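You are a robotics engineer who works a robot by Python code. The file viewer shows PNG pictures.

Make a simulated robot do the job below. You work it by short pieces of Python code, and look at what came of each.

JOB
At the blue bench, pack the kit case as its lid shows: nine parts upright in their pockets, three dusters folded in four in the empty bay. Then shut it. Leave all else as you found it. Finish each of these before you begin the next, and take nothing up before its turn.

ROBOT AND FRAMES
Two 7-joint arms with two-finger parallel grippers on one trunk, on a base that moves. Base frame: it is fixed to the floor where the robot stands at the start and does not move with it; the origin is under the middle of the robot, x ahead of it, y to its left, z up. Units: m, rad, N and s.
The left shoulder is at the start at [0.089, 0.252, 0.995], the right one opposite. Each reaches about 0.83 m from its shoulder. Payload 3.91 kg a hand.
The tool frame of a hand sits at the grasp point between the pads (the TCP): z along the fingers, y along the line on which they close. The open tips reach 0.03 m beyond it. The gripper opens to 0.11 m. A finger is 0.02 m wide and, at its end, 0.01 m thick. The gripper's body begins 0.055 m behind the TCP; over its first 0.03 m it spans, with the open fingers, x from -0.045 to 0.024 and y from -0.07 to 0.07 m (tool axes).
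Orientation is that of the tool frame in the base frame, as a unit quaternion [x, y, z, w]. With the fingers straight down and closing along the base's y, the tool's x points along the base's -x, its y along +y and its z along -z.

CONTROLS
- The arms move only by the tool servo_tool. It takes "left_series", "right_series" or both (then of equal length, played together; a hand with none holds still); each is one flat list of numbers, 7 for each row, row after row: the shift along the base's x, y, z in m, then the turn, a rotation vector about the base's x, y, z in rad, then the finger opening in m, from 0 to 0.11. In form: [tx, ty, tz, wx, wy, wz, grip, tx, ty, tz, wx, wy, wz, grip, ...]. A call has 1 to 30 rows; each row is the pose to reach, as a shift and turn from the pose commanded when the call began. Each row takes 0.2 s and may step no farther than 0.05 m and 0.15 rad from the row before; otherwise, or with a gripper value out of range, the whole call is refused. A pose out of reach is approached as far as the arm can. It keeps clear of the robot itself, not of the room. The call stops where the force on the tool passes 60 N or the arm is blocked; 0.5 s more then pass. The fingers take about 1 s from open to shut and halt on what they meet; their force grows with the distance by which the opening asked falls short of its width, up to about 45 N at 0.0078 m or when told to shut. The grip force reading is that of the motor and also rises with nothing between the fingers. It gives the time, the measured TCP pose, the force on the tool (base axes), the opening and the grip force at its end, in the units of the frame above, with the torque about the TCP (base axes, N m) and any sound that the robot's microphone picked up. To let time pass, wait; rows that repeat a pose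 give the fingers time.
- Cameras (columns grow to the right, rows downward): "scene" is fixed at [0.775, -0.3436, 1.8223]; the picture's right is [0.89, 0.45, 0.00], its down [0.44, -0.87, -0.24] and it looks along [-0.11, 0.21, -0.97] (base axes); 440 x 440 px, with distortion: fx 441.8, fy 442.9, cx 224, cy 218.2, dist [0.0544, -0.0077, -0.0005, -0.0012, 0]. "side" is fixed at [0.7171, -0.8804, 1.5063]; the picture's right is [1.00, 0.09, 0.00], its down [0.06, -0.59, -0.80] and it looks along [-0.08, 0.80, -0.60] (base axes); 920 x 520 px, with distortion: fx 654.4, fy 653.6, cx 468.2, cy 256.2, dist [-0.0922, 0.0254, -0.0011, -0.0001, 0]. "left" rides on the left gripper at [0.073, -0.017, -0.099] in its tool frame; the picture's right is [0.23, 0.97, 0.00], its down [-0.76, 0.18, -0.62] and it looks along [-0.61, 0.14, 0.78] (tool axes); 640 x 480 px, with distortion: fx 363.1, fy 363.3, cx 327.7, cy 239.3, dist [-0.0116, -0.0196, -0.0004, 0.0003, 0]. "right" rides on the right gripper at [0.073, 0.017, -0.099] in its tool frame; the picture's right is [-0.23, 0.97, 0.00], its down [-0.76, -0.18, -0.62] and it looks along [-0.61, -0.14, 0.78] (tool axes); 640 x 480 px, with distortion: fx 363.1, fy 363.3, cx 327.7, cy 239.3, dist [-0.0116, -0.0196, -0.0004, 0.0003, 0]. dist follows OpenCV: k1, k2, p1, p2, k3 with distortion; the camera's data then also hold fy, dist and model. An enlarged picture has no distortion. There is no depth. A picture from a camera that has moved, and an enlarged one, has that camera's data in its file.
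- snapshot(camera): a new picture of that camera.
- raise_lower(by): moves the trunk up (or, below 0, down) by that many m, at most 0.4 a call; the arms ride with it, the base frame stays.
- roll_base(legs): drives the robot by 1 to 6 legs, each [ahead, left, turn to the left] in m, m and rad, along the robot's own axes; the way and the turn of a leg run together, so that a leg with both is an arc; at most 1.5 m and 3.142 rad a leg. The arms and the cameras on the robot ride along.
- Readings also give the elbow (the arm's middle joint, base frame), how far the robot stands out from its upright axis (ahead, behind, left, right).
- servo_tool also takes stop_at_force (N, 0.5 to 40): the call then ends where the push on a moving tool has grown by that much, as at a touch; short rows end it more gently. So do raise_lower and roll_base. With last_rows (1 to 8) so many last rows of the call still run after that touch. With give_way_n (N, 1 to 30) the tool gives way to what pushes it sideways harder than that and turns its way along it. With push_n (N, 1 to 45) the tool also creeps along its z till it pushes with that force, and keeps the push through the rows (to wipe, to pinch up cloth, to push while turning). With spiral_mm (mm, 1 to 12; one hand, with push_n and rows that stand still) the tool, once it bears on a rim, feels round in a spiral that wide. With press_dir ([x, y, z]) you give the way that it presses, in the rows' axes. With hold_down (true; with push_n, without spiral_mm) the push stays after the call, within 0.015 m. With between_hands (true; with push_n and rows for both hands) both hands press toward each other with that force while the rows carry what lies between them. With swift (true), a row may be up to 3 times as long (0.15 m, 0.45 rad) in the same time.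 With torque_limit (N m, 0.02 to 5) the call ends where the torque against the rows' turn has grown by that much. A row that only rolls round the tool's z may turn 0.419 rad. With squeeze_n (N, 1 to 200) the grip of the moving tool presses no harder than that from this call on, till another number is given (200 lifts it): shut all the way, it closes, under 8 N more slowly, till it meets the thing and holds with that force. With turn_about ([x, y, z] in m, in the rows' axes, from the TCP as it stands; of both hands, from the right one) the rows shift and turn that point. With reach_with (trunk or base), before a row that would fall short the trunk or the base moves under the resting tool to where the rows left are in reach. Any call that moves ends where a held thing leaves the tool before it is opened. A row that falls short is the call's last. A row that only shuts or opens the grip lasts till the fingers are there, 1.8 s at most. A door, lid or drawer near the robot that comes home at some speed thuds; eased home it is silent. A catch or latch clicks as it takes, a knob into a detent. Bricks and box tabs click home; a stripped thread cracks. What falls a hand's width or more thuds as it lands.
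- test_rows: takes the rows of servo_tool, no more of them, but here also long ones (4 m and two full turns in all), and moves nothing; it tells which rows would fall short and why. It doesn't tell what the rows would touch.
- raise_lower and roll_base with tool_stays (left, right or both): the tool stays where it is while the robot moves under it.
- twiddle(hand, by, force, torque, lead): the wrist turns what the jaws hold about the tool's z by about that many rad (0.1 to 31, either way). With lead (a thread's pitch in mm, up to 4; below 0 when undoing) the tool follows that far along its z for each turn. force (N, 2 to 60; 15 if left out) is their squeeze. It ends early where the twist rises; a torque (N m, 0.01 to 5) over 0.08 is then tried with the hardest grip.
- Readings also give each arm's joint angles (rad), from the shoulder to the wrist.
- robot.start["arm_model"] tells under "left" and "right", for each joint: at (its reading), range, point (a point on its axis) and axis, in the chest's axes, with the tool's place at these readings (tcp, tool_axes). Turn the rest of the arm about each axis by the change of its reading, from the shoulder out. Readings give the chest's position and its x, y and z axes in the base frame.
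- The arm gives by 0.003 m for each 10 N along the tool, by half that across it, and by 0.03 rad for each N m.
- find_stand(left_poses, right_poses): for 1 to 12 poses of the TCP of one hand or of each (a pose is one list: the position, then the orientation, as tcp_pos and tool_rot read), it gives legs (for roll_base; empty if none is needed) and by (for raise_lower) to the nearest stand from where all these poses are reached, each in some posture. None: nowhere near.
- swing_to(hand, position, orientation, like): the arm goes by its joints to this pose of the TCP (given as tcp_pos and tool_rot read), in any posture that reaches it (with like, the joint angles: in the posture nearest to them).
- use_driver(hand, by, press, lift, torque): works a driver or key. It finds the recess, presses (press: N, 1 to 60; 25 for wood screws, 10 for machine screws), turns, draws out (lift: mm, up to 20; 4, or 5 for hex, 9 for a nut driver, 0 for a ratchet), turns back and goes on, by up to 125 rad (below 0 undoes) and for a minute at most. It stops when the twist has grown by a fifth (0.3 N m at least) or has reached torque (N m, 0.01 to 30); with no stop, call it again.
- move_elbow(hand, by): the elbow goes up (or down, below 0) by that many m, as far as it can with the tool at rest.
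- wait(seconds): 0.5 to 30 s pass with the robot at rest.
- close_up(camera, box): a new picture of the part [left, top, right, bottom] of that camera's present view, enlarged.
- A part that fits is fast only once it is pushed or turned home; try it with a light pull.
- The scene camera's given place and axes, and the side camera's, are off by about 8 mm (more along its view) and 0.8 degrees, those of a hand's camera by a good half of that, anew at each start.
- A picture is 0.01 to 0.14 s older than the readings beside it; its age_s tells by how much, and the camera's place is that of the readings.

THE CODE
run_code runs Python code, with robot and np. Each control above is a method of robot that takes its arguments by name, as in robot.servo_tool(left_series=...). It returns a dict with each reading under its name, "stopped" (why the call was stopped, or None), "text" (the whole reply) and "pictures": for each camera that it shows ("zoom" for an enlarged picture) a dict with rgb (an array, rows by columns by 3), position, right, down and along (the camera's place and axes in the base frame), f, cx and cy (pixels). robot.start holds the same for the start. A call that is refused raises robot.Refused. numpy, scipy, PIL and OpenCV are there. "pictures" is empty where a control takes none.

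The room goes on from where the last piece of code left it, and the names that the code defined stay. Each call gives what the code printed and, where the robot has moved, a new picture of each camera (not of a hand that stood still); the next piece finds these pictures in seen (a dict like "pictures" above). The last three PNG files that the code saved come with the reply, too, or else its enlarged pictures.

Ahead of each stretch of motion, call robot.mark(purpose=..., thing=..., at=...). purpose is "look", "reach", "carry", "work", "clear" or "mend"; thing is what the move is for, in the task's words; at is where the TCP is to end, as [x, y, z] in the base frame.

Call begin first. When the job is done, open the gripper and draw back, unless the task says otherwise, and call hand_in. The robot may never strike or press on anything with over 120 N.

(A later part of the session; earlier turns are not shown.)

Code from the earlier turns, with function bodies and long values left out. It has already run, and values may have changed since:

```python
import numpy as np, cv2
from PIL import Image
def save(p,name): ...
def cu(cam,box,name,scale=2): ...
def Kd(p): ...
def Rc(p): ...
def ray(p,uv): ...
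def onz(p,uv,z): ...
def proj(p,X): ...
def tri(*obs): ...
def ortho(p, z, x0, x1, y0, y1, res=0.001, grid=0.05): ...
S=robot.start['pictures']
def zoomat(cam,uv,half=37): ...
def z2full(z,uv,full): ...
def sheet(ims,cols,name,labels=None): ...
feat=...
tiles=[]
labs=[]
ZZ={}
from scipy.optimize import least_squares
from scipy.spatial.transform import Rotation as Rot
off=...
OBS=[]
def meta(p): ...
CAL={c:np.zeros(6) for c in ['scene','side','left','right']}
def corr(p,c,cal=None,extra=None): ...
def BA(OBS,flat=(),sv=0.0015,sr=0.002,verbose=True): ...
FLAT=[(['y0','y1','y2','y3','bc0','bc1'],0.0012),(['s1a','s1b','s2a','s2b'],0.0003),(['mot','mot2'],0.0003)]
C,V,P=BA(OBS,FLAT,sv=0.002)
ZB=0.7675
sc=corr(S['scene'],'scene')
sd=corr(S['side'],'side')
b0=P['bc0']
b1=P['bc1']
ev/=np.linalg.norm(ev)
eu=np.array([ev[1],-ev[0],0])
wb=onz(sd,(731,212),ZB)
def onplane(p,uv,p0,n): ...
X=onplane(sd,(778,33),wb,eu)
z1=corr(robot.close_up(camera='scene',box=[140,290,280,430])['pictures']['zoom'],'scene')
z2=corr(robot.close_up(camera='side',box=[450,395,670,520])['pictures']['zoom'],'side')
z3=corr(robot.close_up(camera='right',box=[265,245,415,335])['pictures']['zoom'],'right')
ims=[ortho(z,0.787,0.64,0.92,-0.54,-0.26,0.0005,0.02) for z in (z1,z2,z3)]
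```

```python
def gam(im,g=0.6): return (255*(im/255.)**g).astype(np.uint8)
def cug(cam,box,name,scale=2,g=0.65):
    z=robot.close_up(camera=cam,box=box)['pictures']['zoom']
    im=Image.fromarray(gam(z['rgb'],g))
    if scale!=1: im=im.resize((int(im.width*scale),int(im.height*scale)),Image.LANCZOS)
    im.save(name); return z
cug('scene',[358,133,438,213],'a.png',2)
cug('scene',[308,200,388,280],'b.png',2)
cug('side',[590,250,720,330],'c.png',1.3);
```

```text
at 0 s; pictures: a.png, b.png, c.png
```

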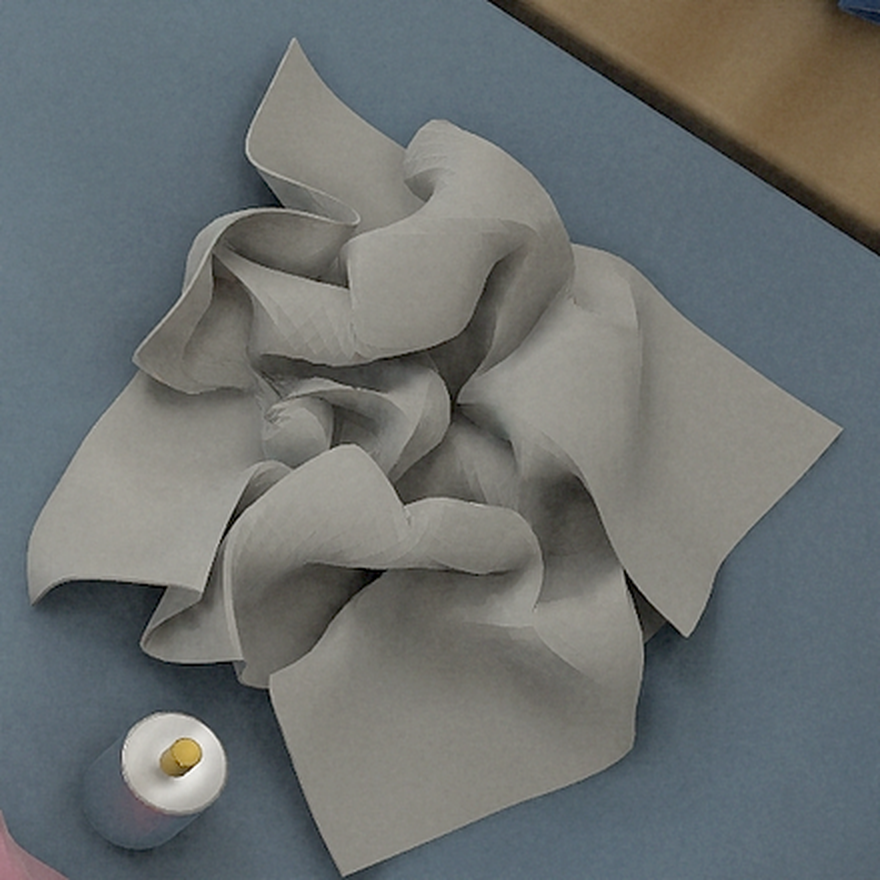

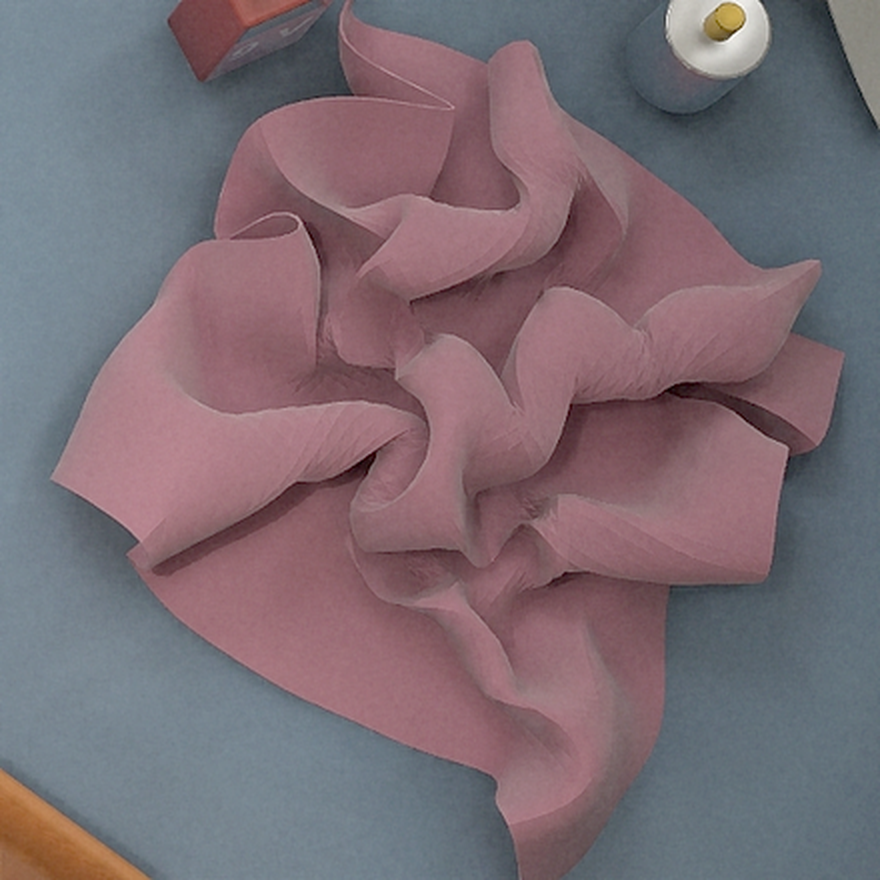

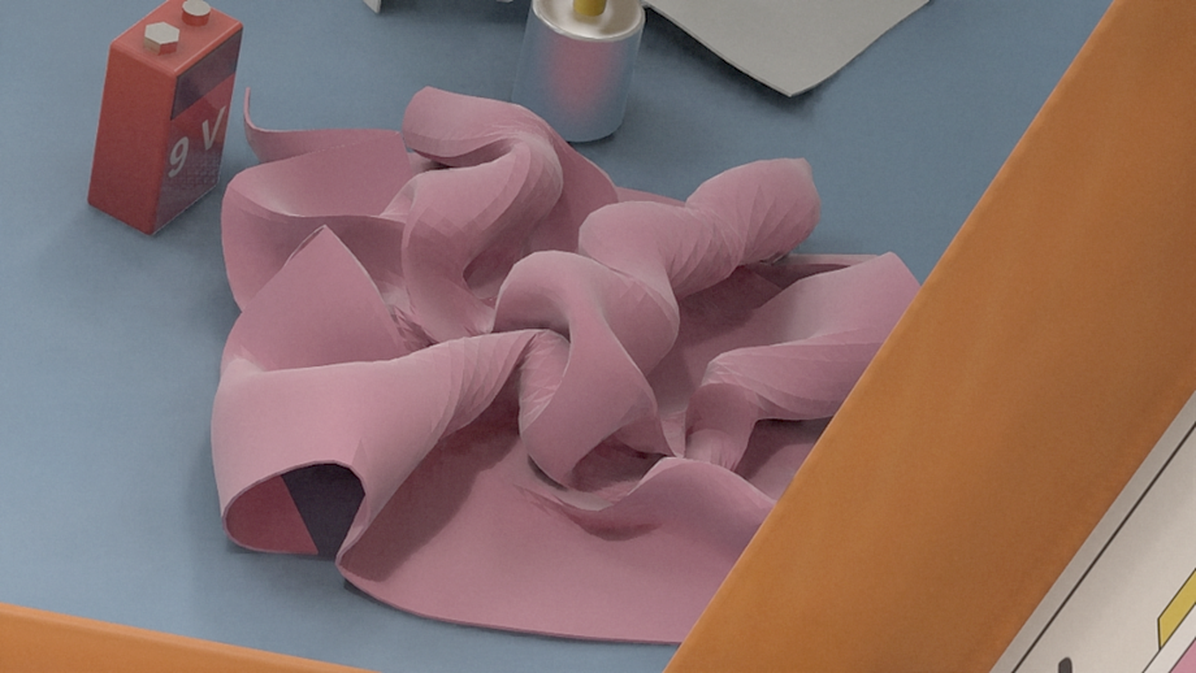

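```python
cug('side',[0,0,200,112],'a.png',1,0.8)
cug('scene',[190,360,270,440],'b.png',2,0.7)
cug('left',[440,220,640,440],'c.png',1.5,0.7);
```

```text
at 0 s; pictures: a.png, b.png, c.png
```

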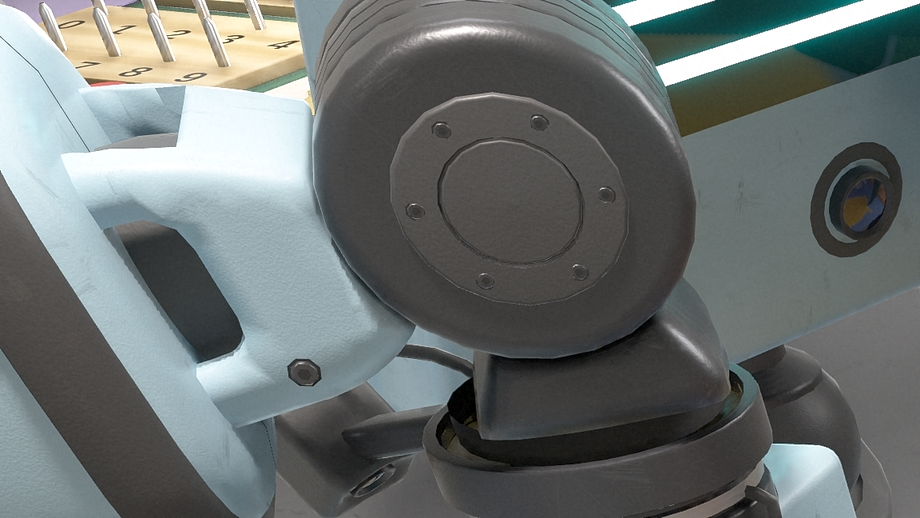

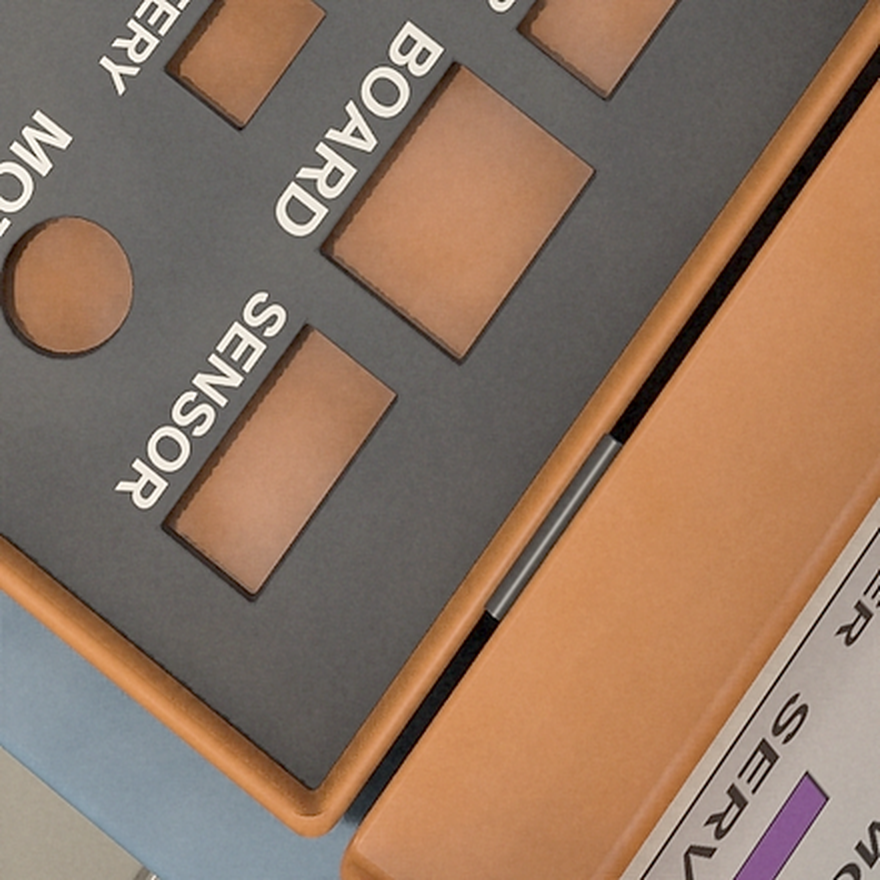

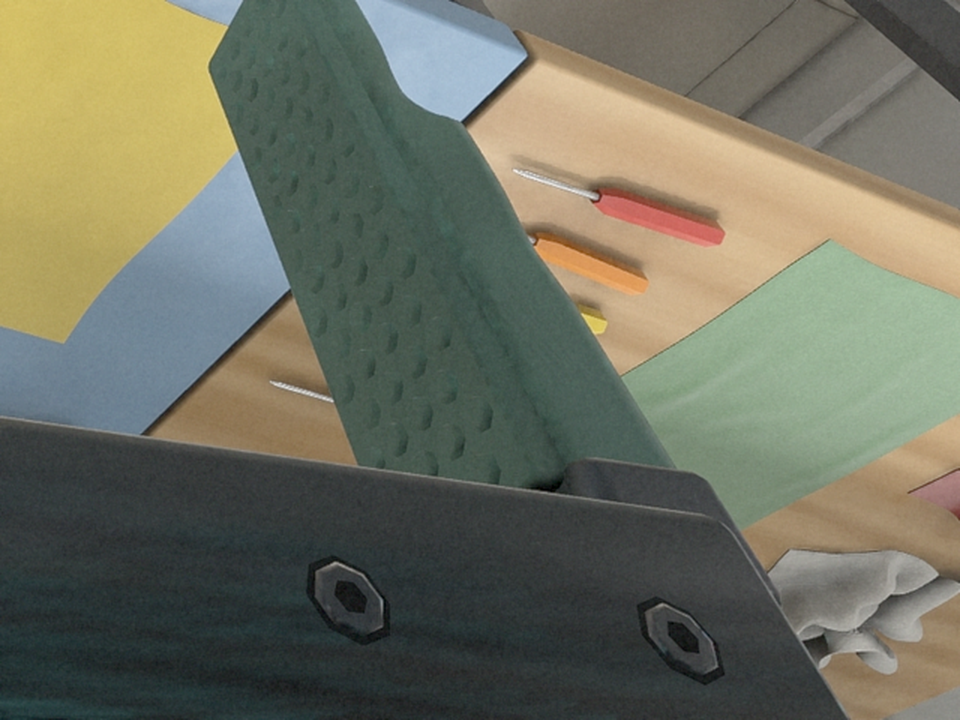

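```python
B0=np.array([b0[0],b0[1],0.]); EU=eu.copy(); EV=ev.copy(); YAW=np.arctan2(eu[1],eu[0])
def W(u,v,z=0.): return B0+u*EU+v*EV+np.array([0,0,z])
def UV(X): X=np.array(X,float); return np.stack([(X-B0)@EU,(X-B0)@EV,X[...,2]],-1)
def sample(p,Pw):
    K,d=Kd(p); C=(Pw.reshape(-1,3)-np.array(p['position']))@Rc(p).T
    x=C[:,0]/C[:,2]; y=C[:,1]/C[:,2]; r2=x*x+y*y
    k=1+d[0]*r2+d[1]*r2*r2+d[4]*r2**3
    xd=x*k+2*d[2]*x*y+d[3]*(r2+2*x*x); yd=y*k+d[2]*(r2+2*y*y)+2*d[3]*x*y
    u=K[0,0]*xd+K[0,2]; v=K[1,1]*yd+K[1,2]
    bad=(C[:,2]<=0.01)|(r2>2.5); u[bad]=-100
    return np.ascontiguousarray(cv2.remap(p['rgb'],u.reshape(Pw.shape[:2]).astype(np.float32),v.reshape(Pw.shape[:2]).astype(np.float32),cv2.INTER_CUBIC))
def orthob(p,z,u0,u1,v0,v1,res=0.001,grid=0.05,g=1.0,alpha=0.25):
    us=u1-res*np.arange(int(round((u1-u0)/res))); vs=v1-res*np.arange(int(round((v1-v0)/res)))
    U,Vv=np.meshgrid(us,vs,indexing='ij')
    Pw=B0+U[...,None]*EU+Vv[...,None]*EV+np.array([0,0,z])
    im=sample(p,Pw)
    if g!=1: im=gam(im,g)
    if grid:
        ov=im.copy()
        gxs=np.arange(np.ceil(u0/grid-1e-9)*grid,u1,grid); gys=np.arange(np.ceil(v0/grid-1e-9)*grid,v1,grid)
        for gx in gxs:
            r=int(round((u1-gx)/res)); cv2.line(ov,(0,r),(im.shape[1],r),(255,255,255),1)
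        for gy in gys:
            c=int(round((v1-gy)/res)); cv2.line(ov,(c,0),(c,im.shape[0]),(255,255,255),1)
        im=cv2.addWeighted(im,1-alpha,ov,alpha,0)
        for gx in gxs:
            r=int(round((u1-gx)/res)); cv2.putText(im,'%d'%round(gx*1000),(2,r-2),0,0.4,(255,255,0),1)
        for gy in gys:
            c=int(round((v1-gy)/res)); cv2.putText(im,'%d'%round(gy*1000),(c+2,12),0,0.4,(255,255,0),1)
    return im
def ncc(a,b):
    a=a.astype(float)-a.mean(); b=b.astype(float)-b.mean(); return (a*b).sum()/np.sqrt((a*a).sum()*(b*b).sum())
for z in np.arange(0.780,0.790,0.001):
    ims=[orthob(zz,z,0.285,0.345,0.11,0.205,0.0005,0)[...,2] for zz in (z1,z2,z3)]
    print(round(z,4),round(ncc(ims[0],ims[1]),3),round(ncc(ims[0],ims[2]),3),round(ncc(ims[1],ims[2]),3))
Image.fromarray(orthob(z1,0.785,0.23,0.48,0.0,0.26,0.00025,0.01)).save('a.png')
```

```text
0.78 0.393 0.3 0.413
0.781 0.55 0.5 0.719
0.782 0.826 0.624 0.823
0.783 0.911 0.388 0.438
0.784 0.65 0.354 0.355
0.785 0.43 0.273 0.277
0.786 0.371 0.201 0.233
0.787 0.396 0.149 0.18
0.788 0.437 0.081 0.108
0.789 0.47 0.032 0.052
0.79 0.467 -0.009 0.031
at 0 s; pictures: a.png
```

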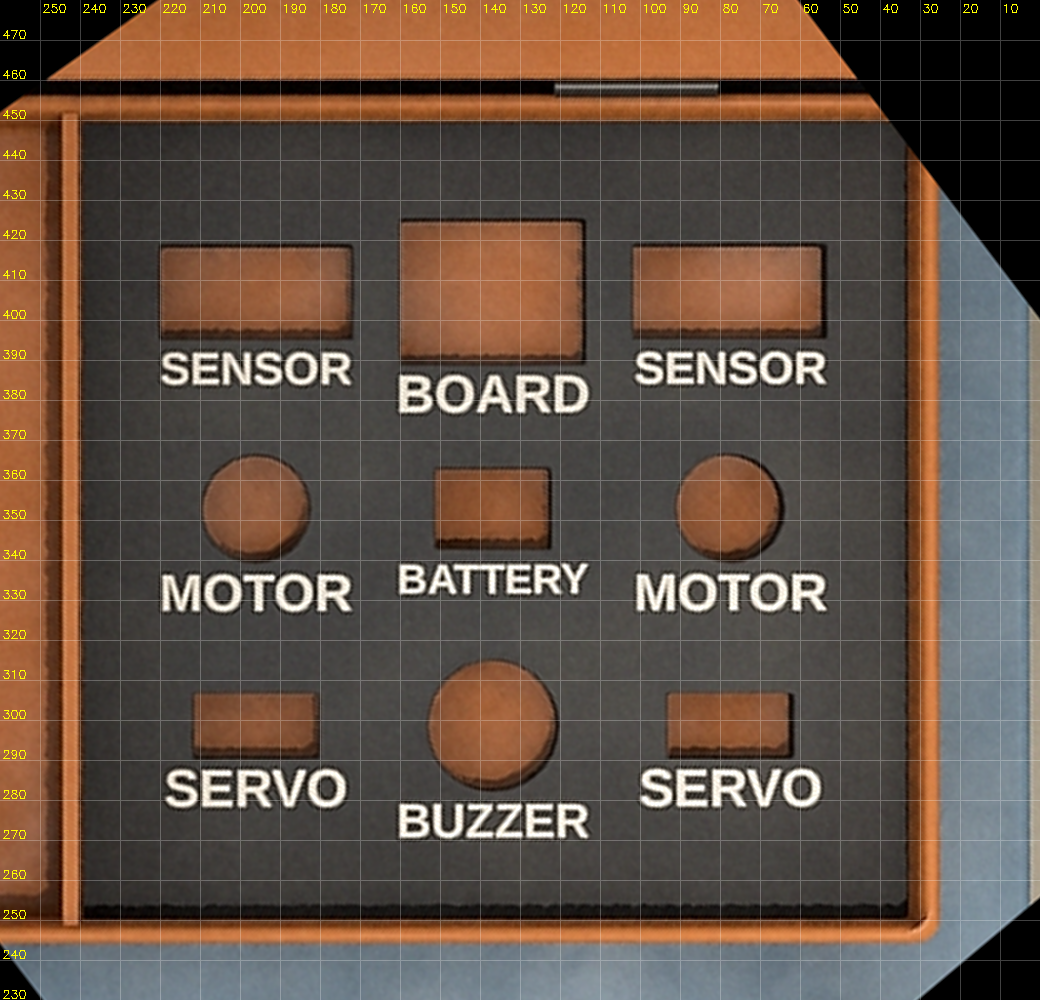

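```python
def zoomw(cam,X,half,cur=None):
    p=corr((cur or S)[cam],cam); uv=proj(p,X)[0]
    H,Wd=p['rgb'].shape[:2]
    hw=half*Wd/min(H,Wd); hh=half*H/min(H,Wd)
    l=min(max(uv[0]-hw,0),Wd-2*hw); t=min(max(uv[1]-hh,0),H-2*hh)
    r=robot.close_up(camera=cam,box=[float(l),float(t),float(l+2*hw),float(t+2*hh)])
    return corr(r['pictures']['zoom'],cam)
bat=tri((sc,(334,199)),(sd,(606,253)))[0]; print(bat)
parts={'srv':(P['srv'],0.7945),'s1':((P['s1a']+P['s1b'])/2,0.7895),'mot':(P['mot'],0.7975),'chip':(P['chip'],0.789),'s2':((P['s2a']+P['s2b'])/2,0.7895),'bat':(bat,0.8125),'mot2':(P['mot2'],0.7975)}
ims=[];ims2=[];labs=[]
for n,(X,z) in parts.items():
    q=UV(X); print(n,q)
    u0=round(q[0],2); v0=round(q[1],2)
    ims.append(orthob(zoomw('scene',X,37),z,u0-.04,u0+.04,v0-.04,v0+.04,0.0002,0.01,0.8))
    ims2.append(orthob(zoomw('side',X,44),z,u0-.04,u0+.04,v0-.04,v0+.04,0.0002,0.01,0.8))
sheet(ims[:4]+ims2[:4],4,'a.png'); sheet(ims[4:]+ims2[4:],3,'b.png');
```

```text
[0.8667 0.0546 0.816 ]
srv [0.208  0.0549 0.8013]
s1 [0.1811 0.1529 0.7965]
mot [0.1655 0.2344 0.8037]
chip [0.1235 0.3442 0.7891]
s2 [0.2056 0.4844 0.7964]
bat [0.3559 0.6102 0.816 ]
mot2 [0.4387 0.6686 0.8037]
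at 0 s; pictures: a.png, b.png
```

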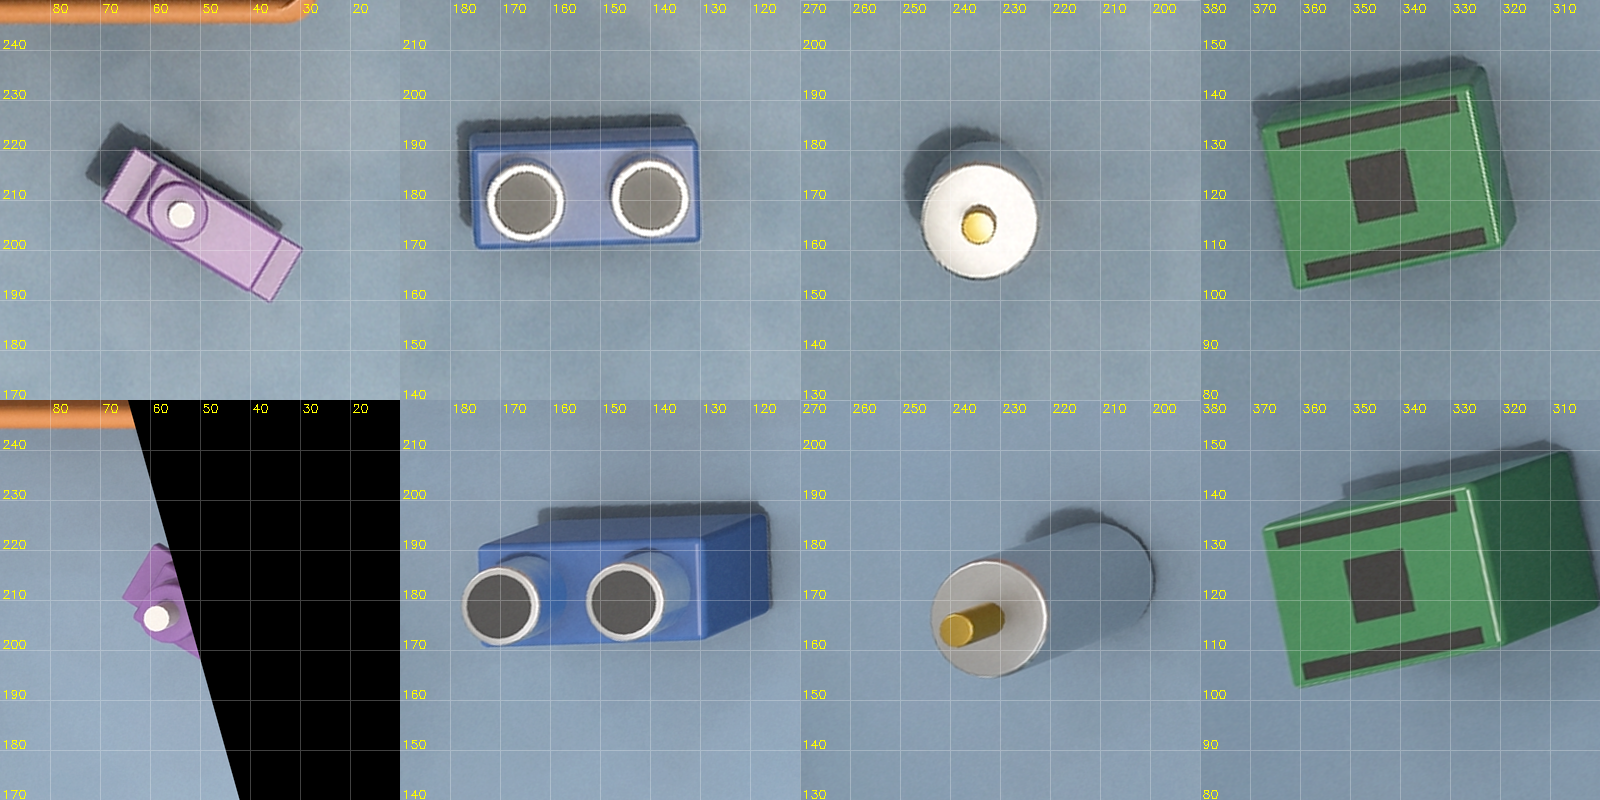

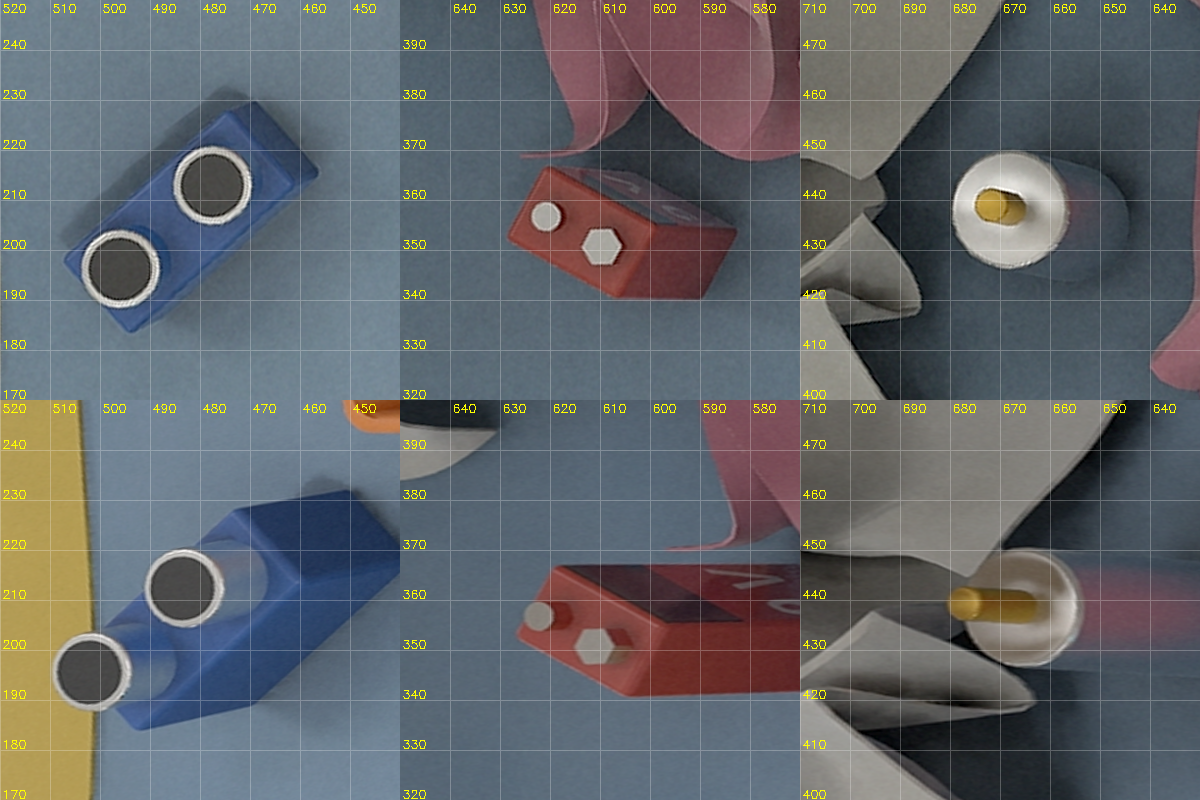

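```python
RD=Rot.from_quat([0,1,0,0])
def ori(yaw_deg,pitch=0,roll=0):
    # fingers down; yaw relative to bench; pitch>0 leans the finger tips away from the robot (toward local +u); roll>0 leans tips to local +v
    return Rot.from_euler('z',YAW+np.radians(yaw_deg))*Rot.from_euler('y',-np.radians(pitch))*Rot.from_euler('x',np.radians(roll))*RD
def pose(u,v,z,yaw=0,pitch=0): return list(W(u,v,z))+list(ori(yaw,pitch).as_quat())
for zt in (0.75,0.9): print('white table corner',onz(sd,(148,489),zt),UV(onz(sd,(148,489),zt)),UV(onz(sd,(0,447),zt)))
print(tri((sd,(148,489)),(sc,(0,290))))
for yaw in (0,90,-90):
    R_=[pose(.205,.05,.81,yaw),pose(.123,.344,.81,yaw),pose(.407,.078,.815,yaw),pose(.354,.613,.825,yaw),pose(.439,.668,.815,yaw),pose(.299,.078,.815,yaw)]
    try:
        r=robot.find_stand(right_poses=R_); print(yaw,r['text'])
    except Exception as e: print(e)
try:
    r=robot.find_stand(right_poses=[pose(.205,.05,.81,0),pose(.407,.078,.815,0),pose(.407,.196,.815,0)],left_poses=[pose(.354,.613,.825,0),pose(.439,.668,.815,0),pose(.353,.137,.83,0)]); print(r['text'])
except Exception as e: print(e)
# lid geometry
print('lid rim top-left',UV(tri((sc,(377,289)),(sd,(728,236)))[0]), 'outer',UV(tri((sc,(394,306)),(sd,(761,247)))[0]))
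print('case corner back-left',UV(tri((sc,(325,282)),(sd,(657,336)))[0]),'front-left',UV(tri((sc,(253,231)),(sd,(527,313)))[0]))
print('latch',UV(tri((sc,(346,378)),(sd,(770,315)))[0]),UV(tri((sc,(324,418)),(sd,(772,373)))[0]))
```

```text
white table corner [ 0.2435 -0.4381  0.75  ] [-0.1697  0.0145  0.75  ] [-0.4212  0.0065  0.75  ]
white table corner [ 0.3376 -0.5257  0.9   ] [-0.0615 -0.055   0.9   ] [-0.2628 -0.0615  0.9   ]
(array([ 0.2894, -0.4824,  0.826 ]), [0.0016, 0.0016])
0 legs: [[0.3, 0.15, 0.0], [0.0, 0.0, 0.524]]
by: 0.2
90 legs: [[0.3, 0.15, 0.0], [0.0, 0.0, 0.524]]
by: 0.2
-90 legs: [[0.3, 0.15, 0.0], [0.0, 0.0, 0.524]]
by: 0.2
legs: [[0.375, -0.15, 0.0], [0.0, 0.0, -0.262]]
by: 0.1
lid rim top-left [0.5137 0.4382 1.0004] outer [0.5569 0.4323 0.9947]
case corner back-left [0.453  0.4361 0.8021] front-left [0.2495 0.432  0.8051]
latch [0.5506 0.2721 1.0121] [0.5551 0.1963 0.9971]
at 0 s; pictures: scene, side
```

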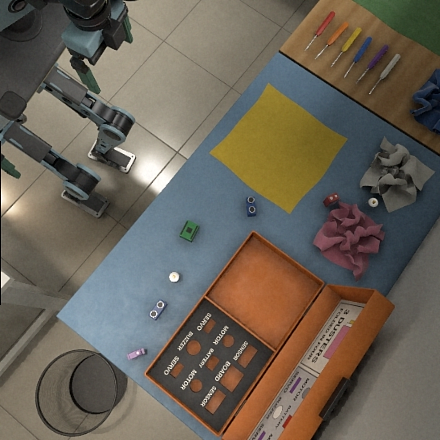

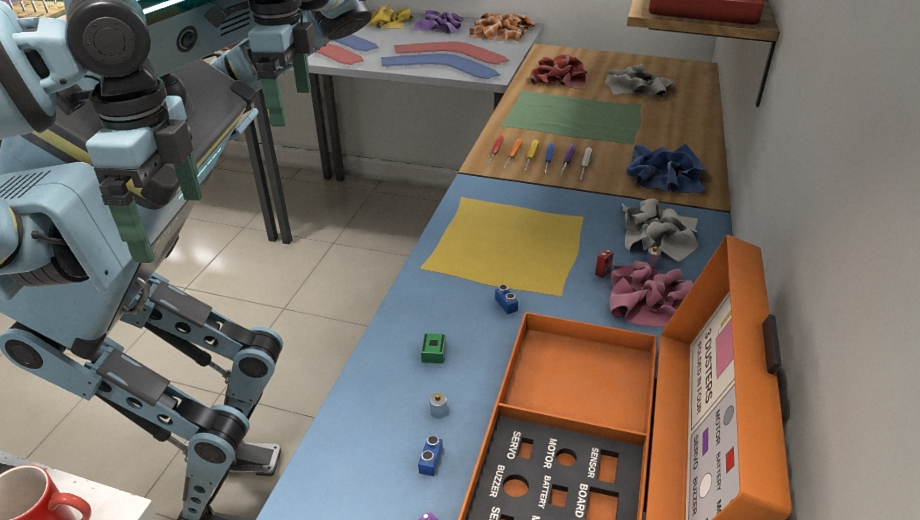

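```python
AM=robot.start['arm_model']
def fk(hand,q,full=False):
    m=AM[hand]; R=np.eye(3); t=np.zeros(3); pts=[]; axs=[]
    for i in range(7):
        a=np.array(m['axis'][i]); a=a/np.linalg.norm(a); p=np.array(m['point'][i])
        pts.append(R@p+t); axs.append(R@a)
        Ri=cv2.Rodrigues(a*(q[i]-m['at'][i]))[0]
        t=R@(p-Ri@p)+t; R=R@Ri
    T=R@np.array(m['tool_axes']).T; x=R@np.array(m['tcp'])+t
    return (x,T,np.array(pts),np.array(axs)) if full else (x,T)
def chest(r): return np.array(r['chest position']),np.array(r['chest axes']).T
r=robot.start; cp,cR=chest(r)
for h in('left','right'):
    x,T,pts,_=fk(h,r[h+'_joint angles'],True); print(cp+cR@x,r[h+'_tcp_pos'],cp+cR@pts[3],r[h+'_elbow']); print(cR@T)
def ik(hand,X,R,cp,cR,q0,iters=60,wmid=0.02):
    lo,hi=np.array(AM[hand]['range']).T; q=np.array(q0,float)
    Xc=cR.T@(np.array(X)-cp); Rt=cR.T@R.as_matrix()
    for k in range(iters):
        x,T,pts,axs=fk(hand,q,True)
        e=np.concatenate([Xc-x,0.3*cv2.Rodrigues(Rt@T.T)[0].ravel()])
        J=np.vstack([np.cross(axs,x-pts).T,0.3*axs.T])
        Ji=J.T@np.linalg.inv(J@J.T+1e-4*np.eye(6))
        s=(q-(lo+hi)/2)/((hi-lo)/2)
        dq=Ji@e+(np.eye(7)-Ji@J)@(-wmid*5*s**5)*(k<iters-8)
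        n=np.abs(dq).max()
        if n>0.3: dq*=0.3/n
        q=np.clip(q+dq,lo,hi)
    x,T,pts,axs=fk(hand,q,True)
    return q,np.linalg.norm(Xc-x),np.linalg.norm(cv2.Rodrigues(Rt@T.T)[0]),(cp+pts@cR.T)
def stand_chest(u,v,dyaw=0,cp0=np.array([0.0707,0.0033,1.0069]),pitch=np.arcsin(0.5877)):
    Rz=Rot.from_euler('z',YAW+np.radians(dyaw)).as_matrix()
    return W(u,v,0)+Rz@np.array([cp0[0],0,cp0[2]]),Rz@Rot.from_euler('y',pitch).as_matrix()
cp,cR=stand_chest(-0.20,0.40)
for nm,(u,v,z) in dict(srv=(.205,.05,.81),board=(.123,.344,.81),s2=(.206,.484,.81),pSR=(.407,.078,.815),pSL=(.407,.196,.815),pV=(.299,.078,.815)).items():
    for yaw in (0,90,-90,180):
        q=np.array(r['right_joint angles'])
        for f in np.linspace(0.1,1,10):
            X=(1-f)*W(0.12,0.1,1.13)+f*W(u,v,z)
            q,e,er,pts=ik('right',X,ori(yaw*f),cp,cR,q,20)
        print(nm,yaw,np.round(q,2),round(e,4),round(er,3),np.round(UV(pts[3]),2))
```

```text
[ 0.3659 -0.0069  1.1238] [0.3661, -0.0073, 1.124] [0.3742 0.2657 1.1681] [0.374, 0.266, 1.168]
[[-1.     -0.0003 -0.0011]
 [-0.0002  1.     -0.003 ]
 [ 0.0011 -0.003  -1.    ]]
[ 0.3301 -0.3296  1.1316] [0.3303, -0.3299, 1.1316] [ 0.0692 -0.4767  1.2416] [0.0691, -0.4771, 1.2421]
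[[-1.     -0.0056  0.0033]
 [-0.0055  1.      0.0082]
 [-0.0033  0.0082 -1.    ]]
srv 0 [ 0.04  2.01  0.43  2.24 -1.4   1.2  -2.29] 0.0 0.0 [-0.01 -0.15  1.11]
srv 90 [-0.6   1.81  1.21  2.24 -1.53  1.5  -3.  ] 0.0003 0.819 [-0.01 -0.17  1.02]
srv -90 [ 0.12  2.11  0.3   2.24 -1.34  1.09 -0.74] 0.0 0.0 [-0.   -0.13  1.14]
srv 180 [-1.15  1.81  1.84  2.24 -1.57  1.66 -3.  ] 0.0053 2.385 [-0.01 -0.17  0.98]
board 0 [-0.77  2.57  1.43  2.35 -1.5   1.41 -1.2 ] 0.0498 0.181 [ 0.18 -0.01  1.04]
board 90 [-0.78  2.57  1.45  2.35 -1.51  1.42 -2.77] 0.0498 0.18 [ 0.18 -0.01  1.04]
board -90 [-0.76  2.57  1.43  2.35 -1.5   1.4   0.37] 0.0498 0.182 [ 0.18 -0.01  1.04]
board 180 [-0.97  2.57  1.61  2.36 -1.57  1.61 -3.  ] 0.0527 1.5 [ 0.18 -0.01  0.99]
s2 0 [-0.85  2.57  1.5   1.93 -1.51  1.48 -1.28] 0.2042 0.508 [ 0.18 -0.01  1.02]
s2 90 [-0.86  2.57  1.51  1.93 -1.52  1.48 -2.85] 0.2045 0.508 [ 0.18 -0.01  1.02]
s2 -90 [-0.85  2.57  1.5   1.93 -1.51  1.47  0.29] 0.2041 0.508 [ 0.18 -0.01  1.02]
s2 180 [-0.93  2.57  1.58  1.93 -1.55  1.57 -3.  ] 0.2091 1.926 [ 0.18 -0.01  1.  ]
pSR 0 [-0.57  2.41  1.    1.42 -1.24  1.31 -2.58] 0.0 0.0 [ 0.14 -0.06  1.08]
pSR 90 [-0.89  2.33  1.52  1.42 -1.53  1.56 -3.  ] 0.0004 1.101 [ 0.14 -0.07  1.01]
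pSR -90 [-0.5   2.44  0.87  1.42 -1.16  1.24 -1.04] 0.0 0.0 [ 0.14 -0.05  1.09]
pSR 180 [-0.95  2.32  1.62  1.44 -1.58  1.61 -3.  ] 0.0047 2.663 [ 0.14 -0.07  0.99]
pSL 0 [-0.68  2.57  1.18  1.43 -1.31  1.36 -2.33] 0.0111 0.024 [ 0.17 -0.01  1.06]
pSL 90 [-0.9   2.55  1.53  1.43 -1.53  1.56 -3.  ] 0.0003 0.869 [ 0.18 -0.01  1.01]
pSL -90 [-0.66  2.57  1.14  1.43 -1.28  1.34 -0.77] 0.0147 0.033 [ 0.17 -0.01  1.07]
pSL 180 [-0.95  2.54  1.61  1.45 -1.58  1.61 -3.  ] 0.0038 2.432 [ 0.18 -0.02  1.  ]
pV 0 [-0.31  2.21  0.78  1.91 -1.3   1.21 -2.36] 0.0 0.0 [ 0.07 -0.11  1.1 ]
pV 90 [-0.82  2.07  1.44  1.92 -1.52  1.54 -3.  ] 0.0003 0.872 [ 0.07 -0.13  1.01]
pV -90 [-0.23  2.27  0.65  1.91 -1.24  1.13 -0.81] 0.0 0.0 [ 0.07 -0.1   1.13]
pV 180 [-1.08  2.07  1.77  1.92 -1.6   1.67 -3.  ] 0.0031 2.436 [ 0.07 -0.13  0.98]
at 0 s; pictures: none, as the robot has not moved
```

```python
rng=np.random.default_rng(0)
def margin(hand,q):
    lo,hi=np.array(AM[hand]['range']).T; return np.minimum(q-lo,hi-q).min()
def sols(hand,X,R,cp,cR,n=30):
    lo,hi=np.array(AM[hand]['range']).T; out=[]
    for k in range(n):
        q,e,er,pts=ik(hand,X,R,cp,cR,lo+(hi-lo)*rng.uniform(.1,.9,7),50)
        if e<1e-3 and er<0.01 and not any(np.abs(q-o[0]).max()<0.6 for o in out): out.append((q,UV(pts[3])))
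    return out
for hand,(u,v,z) in (('right',(.205,.05,.81)),('right',(.407,.196,.81)),('right',(.123,.344,.81)),('left',(.354,.613,.82)),('left',(.15,.75,.80))):
    for yaw in (0,):
        print(hand,u,v,yaw)
        for q,el in sols(hand,W(u,v,z),ori(yaw),cp,cR): print('   ',np.round(q,2),np.round(el,2),round(margin(hand,q),2))
```

```text
right 0.205 0.05 0
    [ 1.6   1.3  -0.89  2.24 -1.63  1.75 -2.25] [-0.01 -0.17  0.95] 0.26
    [ 0.14  2.13  0.28  2.24 -1.33  1.06 -2.32] [-0.   -0.13  1.14] 0.27
    [ 0.19  2.26  0.16  2.24  1.9  -0.92  0.77] [ 0.01 -0.1   1.18] 0.27
    [ 2.28  1.35 -1.64  2.24 -1.55  1.57 -2.25] [-0.01 -0.17  1.  ] 0.27
    [ 1.56  1.29 -0.84  2.24  1.51 -1.76  0.89] [-0.01 -0.17  0.94] 0.24
    [-0.27  1.86  0.84  2.24  1.66 -1.4   0.88] [-0.01 -0.17  1.05] 0.27
right 0.407 0.196 0
    [ 2.03  0.57 -1.28  1.43  1.4  -1.74  0.83] [ 0.18 -0.01  0.95] 0.27
    [ 2.28  0.59 -1.68  1.43 -1.5   1.52 -2.3 ] [ 0.18 -0.01  1.01] 0.49
right 0.123 0.344 0
    [ 2.04  0.39 -1.41  2.34  1.53 -1.74  1.94] [0.2  0.05 0.95] 0.18
    [ 2.39  0.39 -1.72  2.34 -1.49  1.39 -1.21] [0.2  0.05 1.05] 0.18
left 0.354 0.613 0
    [ 2.09  0.71 -1.38  1.69  1.5  -1.7   0.97] [0.16 0.85 0.97] 0.31
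    [ 2.2   0.72 -1.52  1.7  -1.57  1.62 -2.17] [0.16 0.85 1.  ] 0.39
    [-0.63  2.46  1.18  1.69  1.79 -1.36  0.94] [0.15 0.84 1.07] 0.1
    [-0.65  2.45  1.21  1.69 -1.37  1.38 -2.19] [0.15 0.84 1.06] 0.11
left 0.15 0.75 0
    [ 2.07  1.48 -1.46  2.43  1.55 -1.57  0.94] [-0.05  0.98  0.99] 0.09
    [-0.41  1.67  0.99  2.43 -1.57  1.5  -2.2 ] [-0.05  0.98  1.01] 0.09
    [ 1.21  1.41 -0.55  2.43 -1.63  1.7  -2.2 ] [-0.05  0.98  0.95] 0.09
    [-0.15  1.7   0.71  2.43  1.58 -1.46  0.94] [-0.05  0.98  1.02] 0.09
    [ 1.26  1.42 -0.6   2.43  1.52 -1.68  0.94] [-0.05  0.98  0.96] 0.09
    [ 0.34  2.18  0.    2.43  1.76 -0.92  0.89] [-0.03  0.92  1.17] 0.09
    [ 0.34  2.11  0.04  2.43 -1.42  1.   -2.24] [-0.04  0.94  1.15] 0.09
at 0 s; pictures: none, as the robot has not moved
```

```python
LAST=None
def show(r,hands=('left','right')):
    print('t=%.1f stopped=%s'%(r['clock'],r['stopped']))
    for h in hands:
        if h+'_tcp_pos' not in r: continue
        R=Rot.from_quat(r[h+'_tool_rot']); rel=(Rot.from_euler('z',-YAW)*R*RD.inv()).as_euler('ZYX',degrees=True)
        print(' ',h,'uvz',np.round(UV(r[h+'_tcp_pos'])*1000,1),'ypr',np.round(rel*[1,-1,1],1),'w %.4f gf %.1f'%(r[h+'_gripper_width'],r[h+'_finger_force']),'F',r[h+'_contact_force'],'q',np.round(r[h+'_joint angles'],2),'el',np.round(UV(r[h+'_elbow']),2))
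    for k in r:
        if 'sound' in k or 'heard' in k: print('  ',k,r[k])
robot.mark(purpose='reach',thing='servo',at=[float(x) for x in W(.205,.0495,.81)])
r=robot.raise_lower(by=0.10); LAST=r
print(r['text'])
```

```text
clock: 1.8
left_tcp_pos: [0.3665, -0.0071, 1.2235]
left_tool_rot: [0.0, 1.0, -0.003, 0.0]
left_contact_force: [-0.3, -0.2, -0.2]
left_wrist_torque: [0.03, -0.05, 0.0]
left_gripper_width: 0.1099
left_finger_force: 0.0
left_joint angles: [2.627, 0.124, -1.162, 1.51, -1.021, 2.009, -1.517]
left_elbow: [0.3549, 0.266, 1.2679]
right_tcp_pos: [0.3305, -0.3306, 1.2306]
right_tool_rot: [-0.001, 1.0, 0.005, 0.002]
right_contact_force: [0.3, -0.3, -0.3]
right_wrist_torque: [0.03, 0.05, 0.0]
right_gripper_width: 0.1099
right_finger_force: 0.1
right_joint angles: [0.48, 2.204, 0.763, 1.88, -0.703, 1.881, -2.409]
right_elbow: [0.1049, -0.508, 1.302]
trunk travel left (down, up): [-0.354, 0.16]
robot x, y, heading: [0.0018, -0.0033, 0.0]
stands out: [0.44, 0.3, 0.34, 0.59]
chest position: [0.0555, -0.0003, 1.1001]
chest axes: [[0.8619, 0.0, -0.507], [0.0, 1.0, 0.0001], [0.507, -0.0001, 0.8619]]
at 2 s; pictures: scene, right, left, side
```

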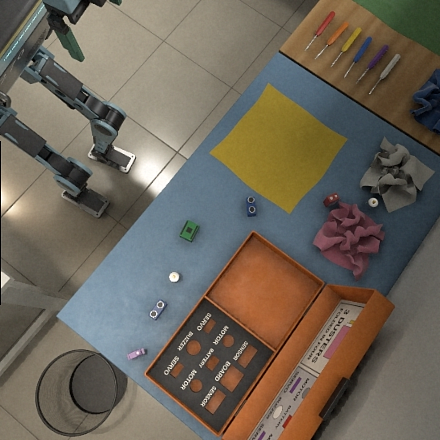

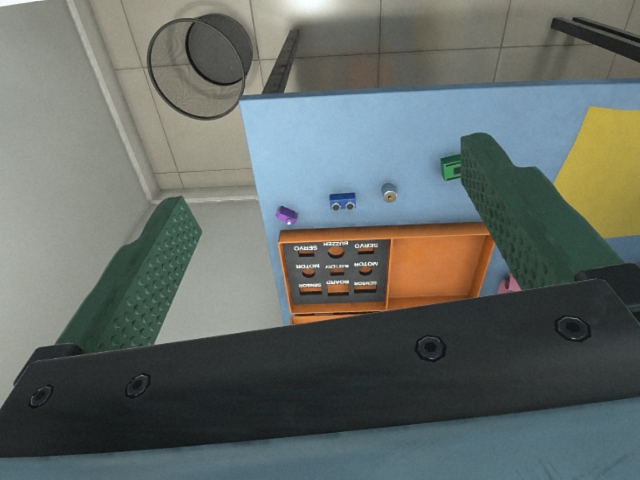

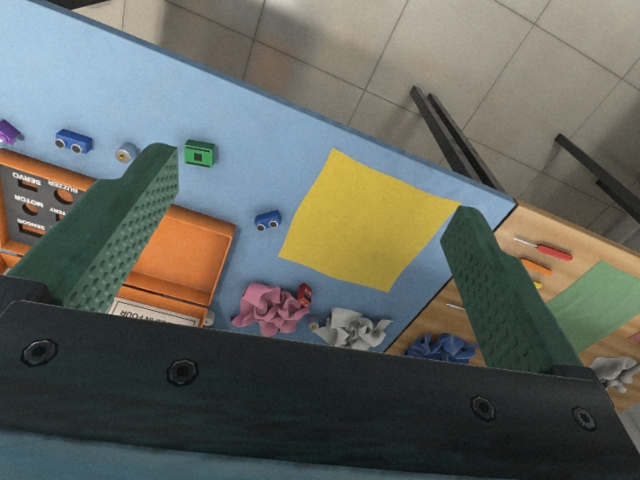

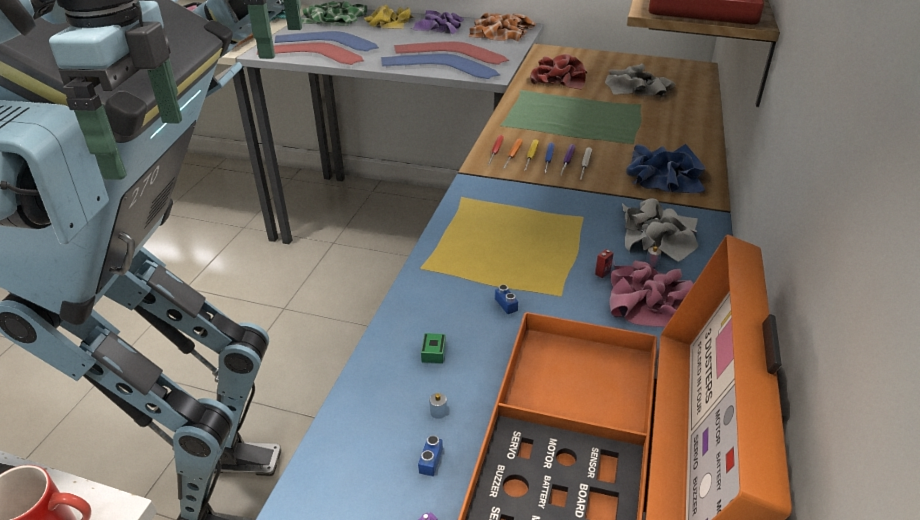

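```python
print(seen.keys())
za=cug('left',[160,270,290,350],'a.png',1.5,0.7)
zb=cug('left',[220,270,400,360],'b.png',1.5,0.7)
print(UV(onz(corr(seen['left'],'left'),(209,319),ZB+0.015)))
```

```text
dict_keys(['scene', 'right', 'left', 'side'])
[0.5278 0.4429 0.7825]
at 2 s; pictures: a.png, b.png
```

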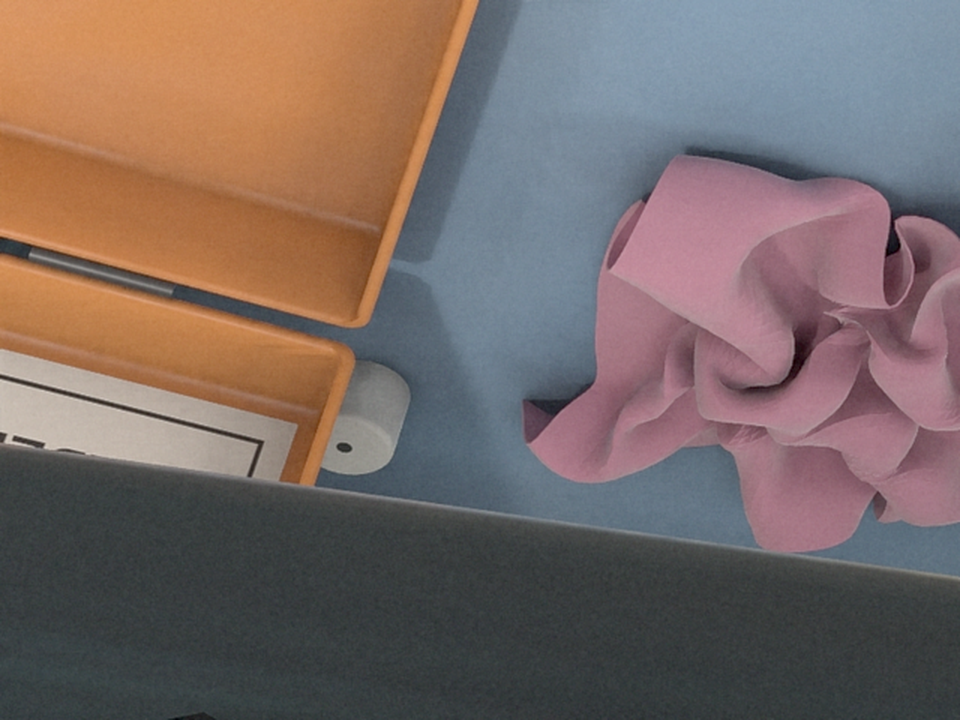

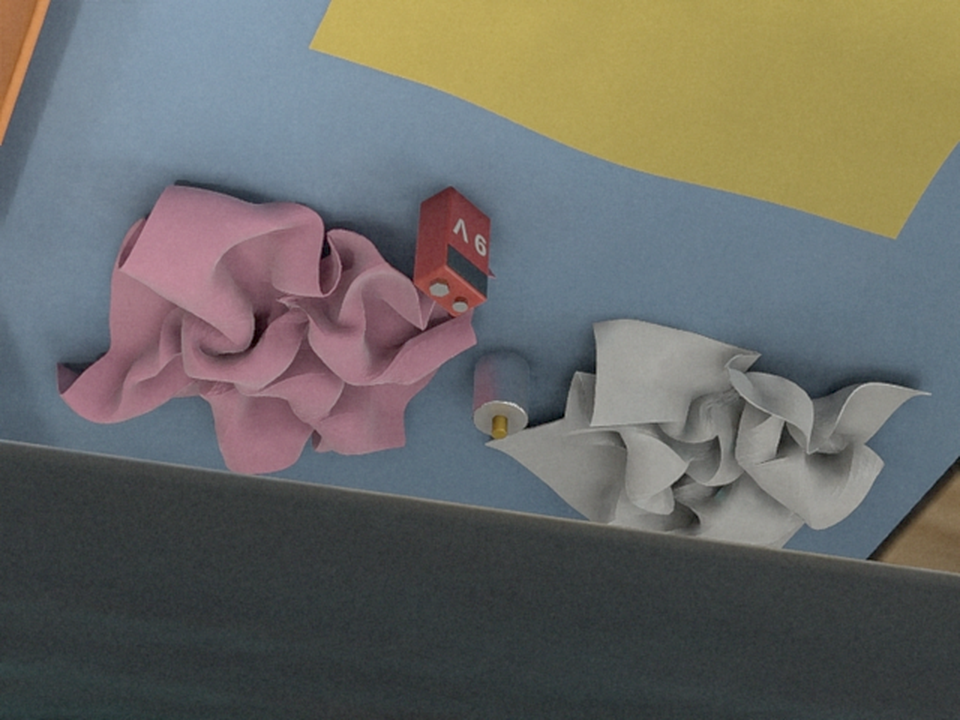

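```python
sdn=corr(seen['side'],'side')
for uv,y in (((95,310),0),((130,270),0),((180,190),0.05),((205,110),0.05),((228,50),0.1),((250,345),0.12),((225,420),-0.12)):
    print(uv,onplane(sdn,uv,[0,y,0],np.array([0,1.,0])))
za=cug('side',[0,0,320,190],'a.png',1.3,0.8)
zb=robot.close_up(camera='left',box=[160,270,290,350])['pictures']['zoom']
zb=corr(zb,'left')
for z in (0.785,0.79): print(UV(onz(zb,(345/1.5,447/1.5),z)))
Image.fromarray(orthob(zb,ZB,0.42,0.6,0.36,0.56,0.0003,0.02,0.7)).save('b.png')
```

```text
(95, 310) [-0.1271  0.      0.6456]
(130, 270) [-0.0115  0.      0.757 ]
(180, 190) [0.1094 0.05   0.908 ]
(205, 110) [0.1958 0.05   1.0637]
(228, 50) [0.2329 0.1    1.1461]
(250, 345) [0.1169 0.12   0.4547]
(225, 420) [ 0.1612 -0.12    0.4904]
[0.5378 0.4396 0.785 ]
[0.531  0.4396 0.79  ]
at 2 s; pictures: a.png, b.png
```

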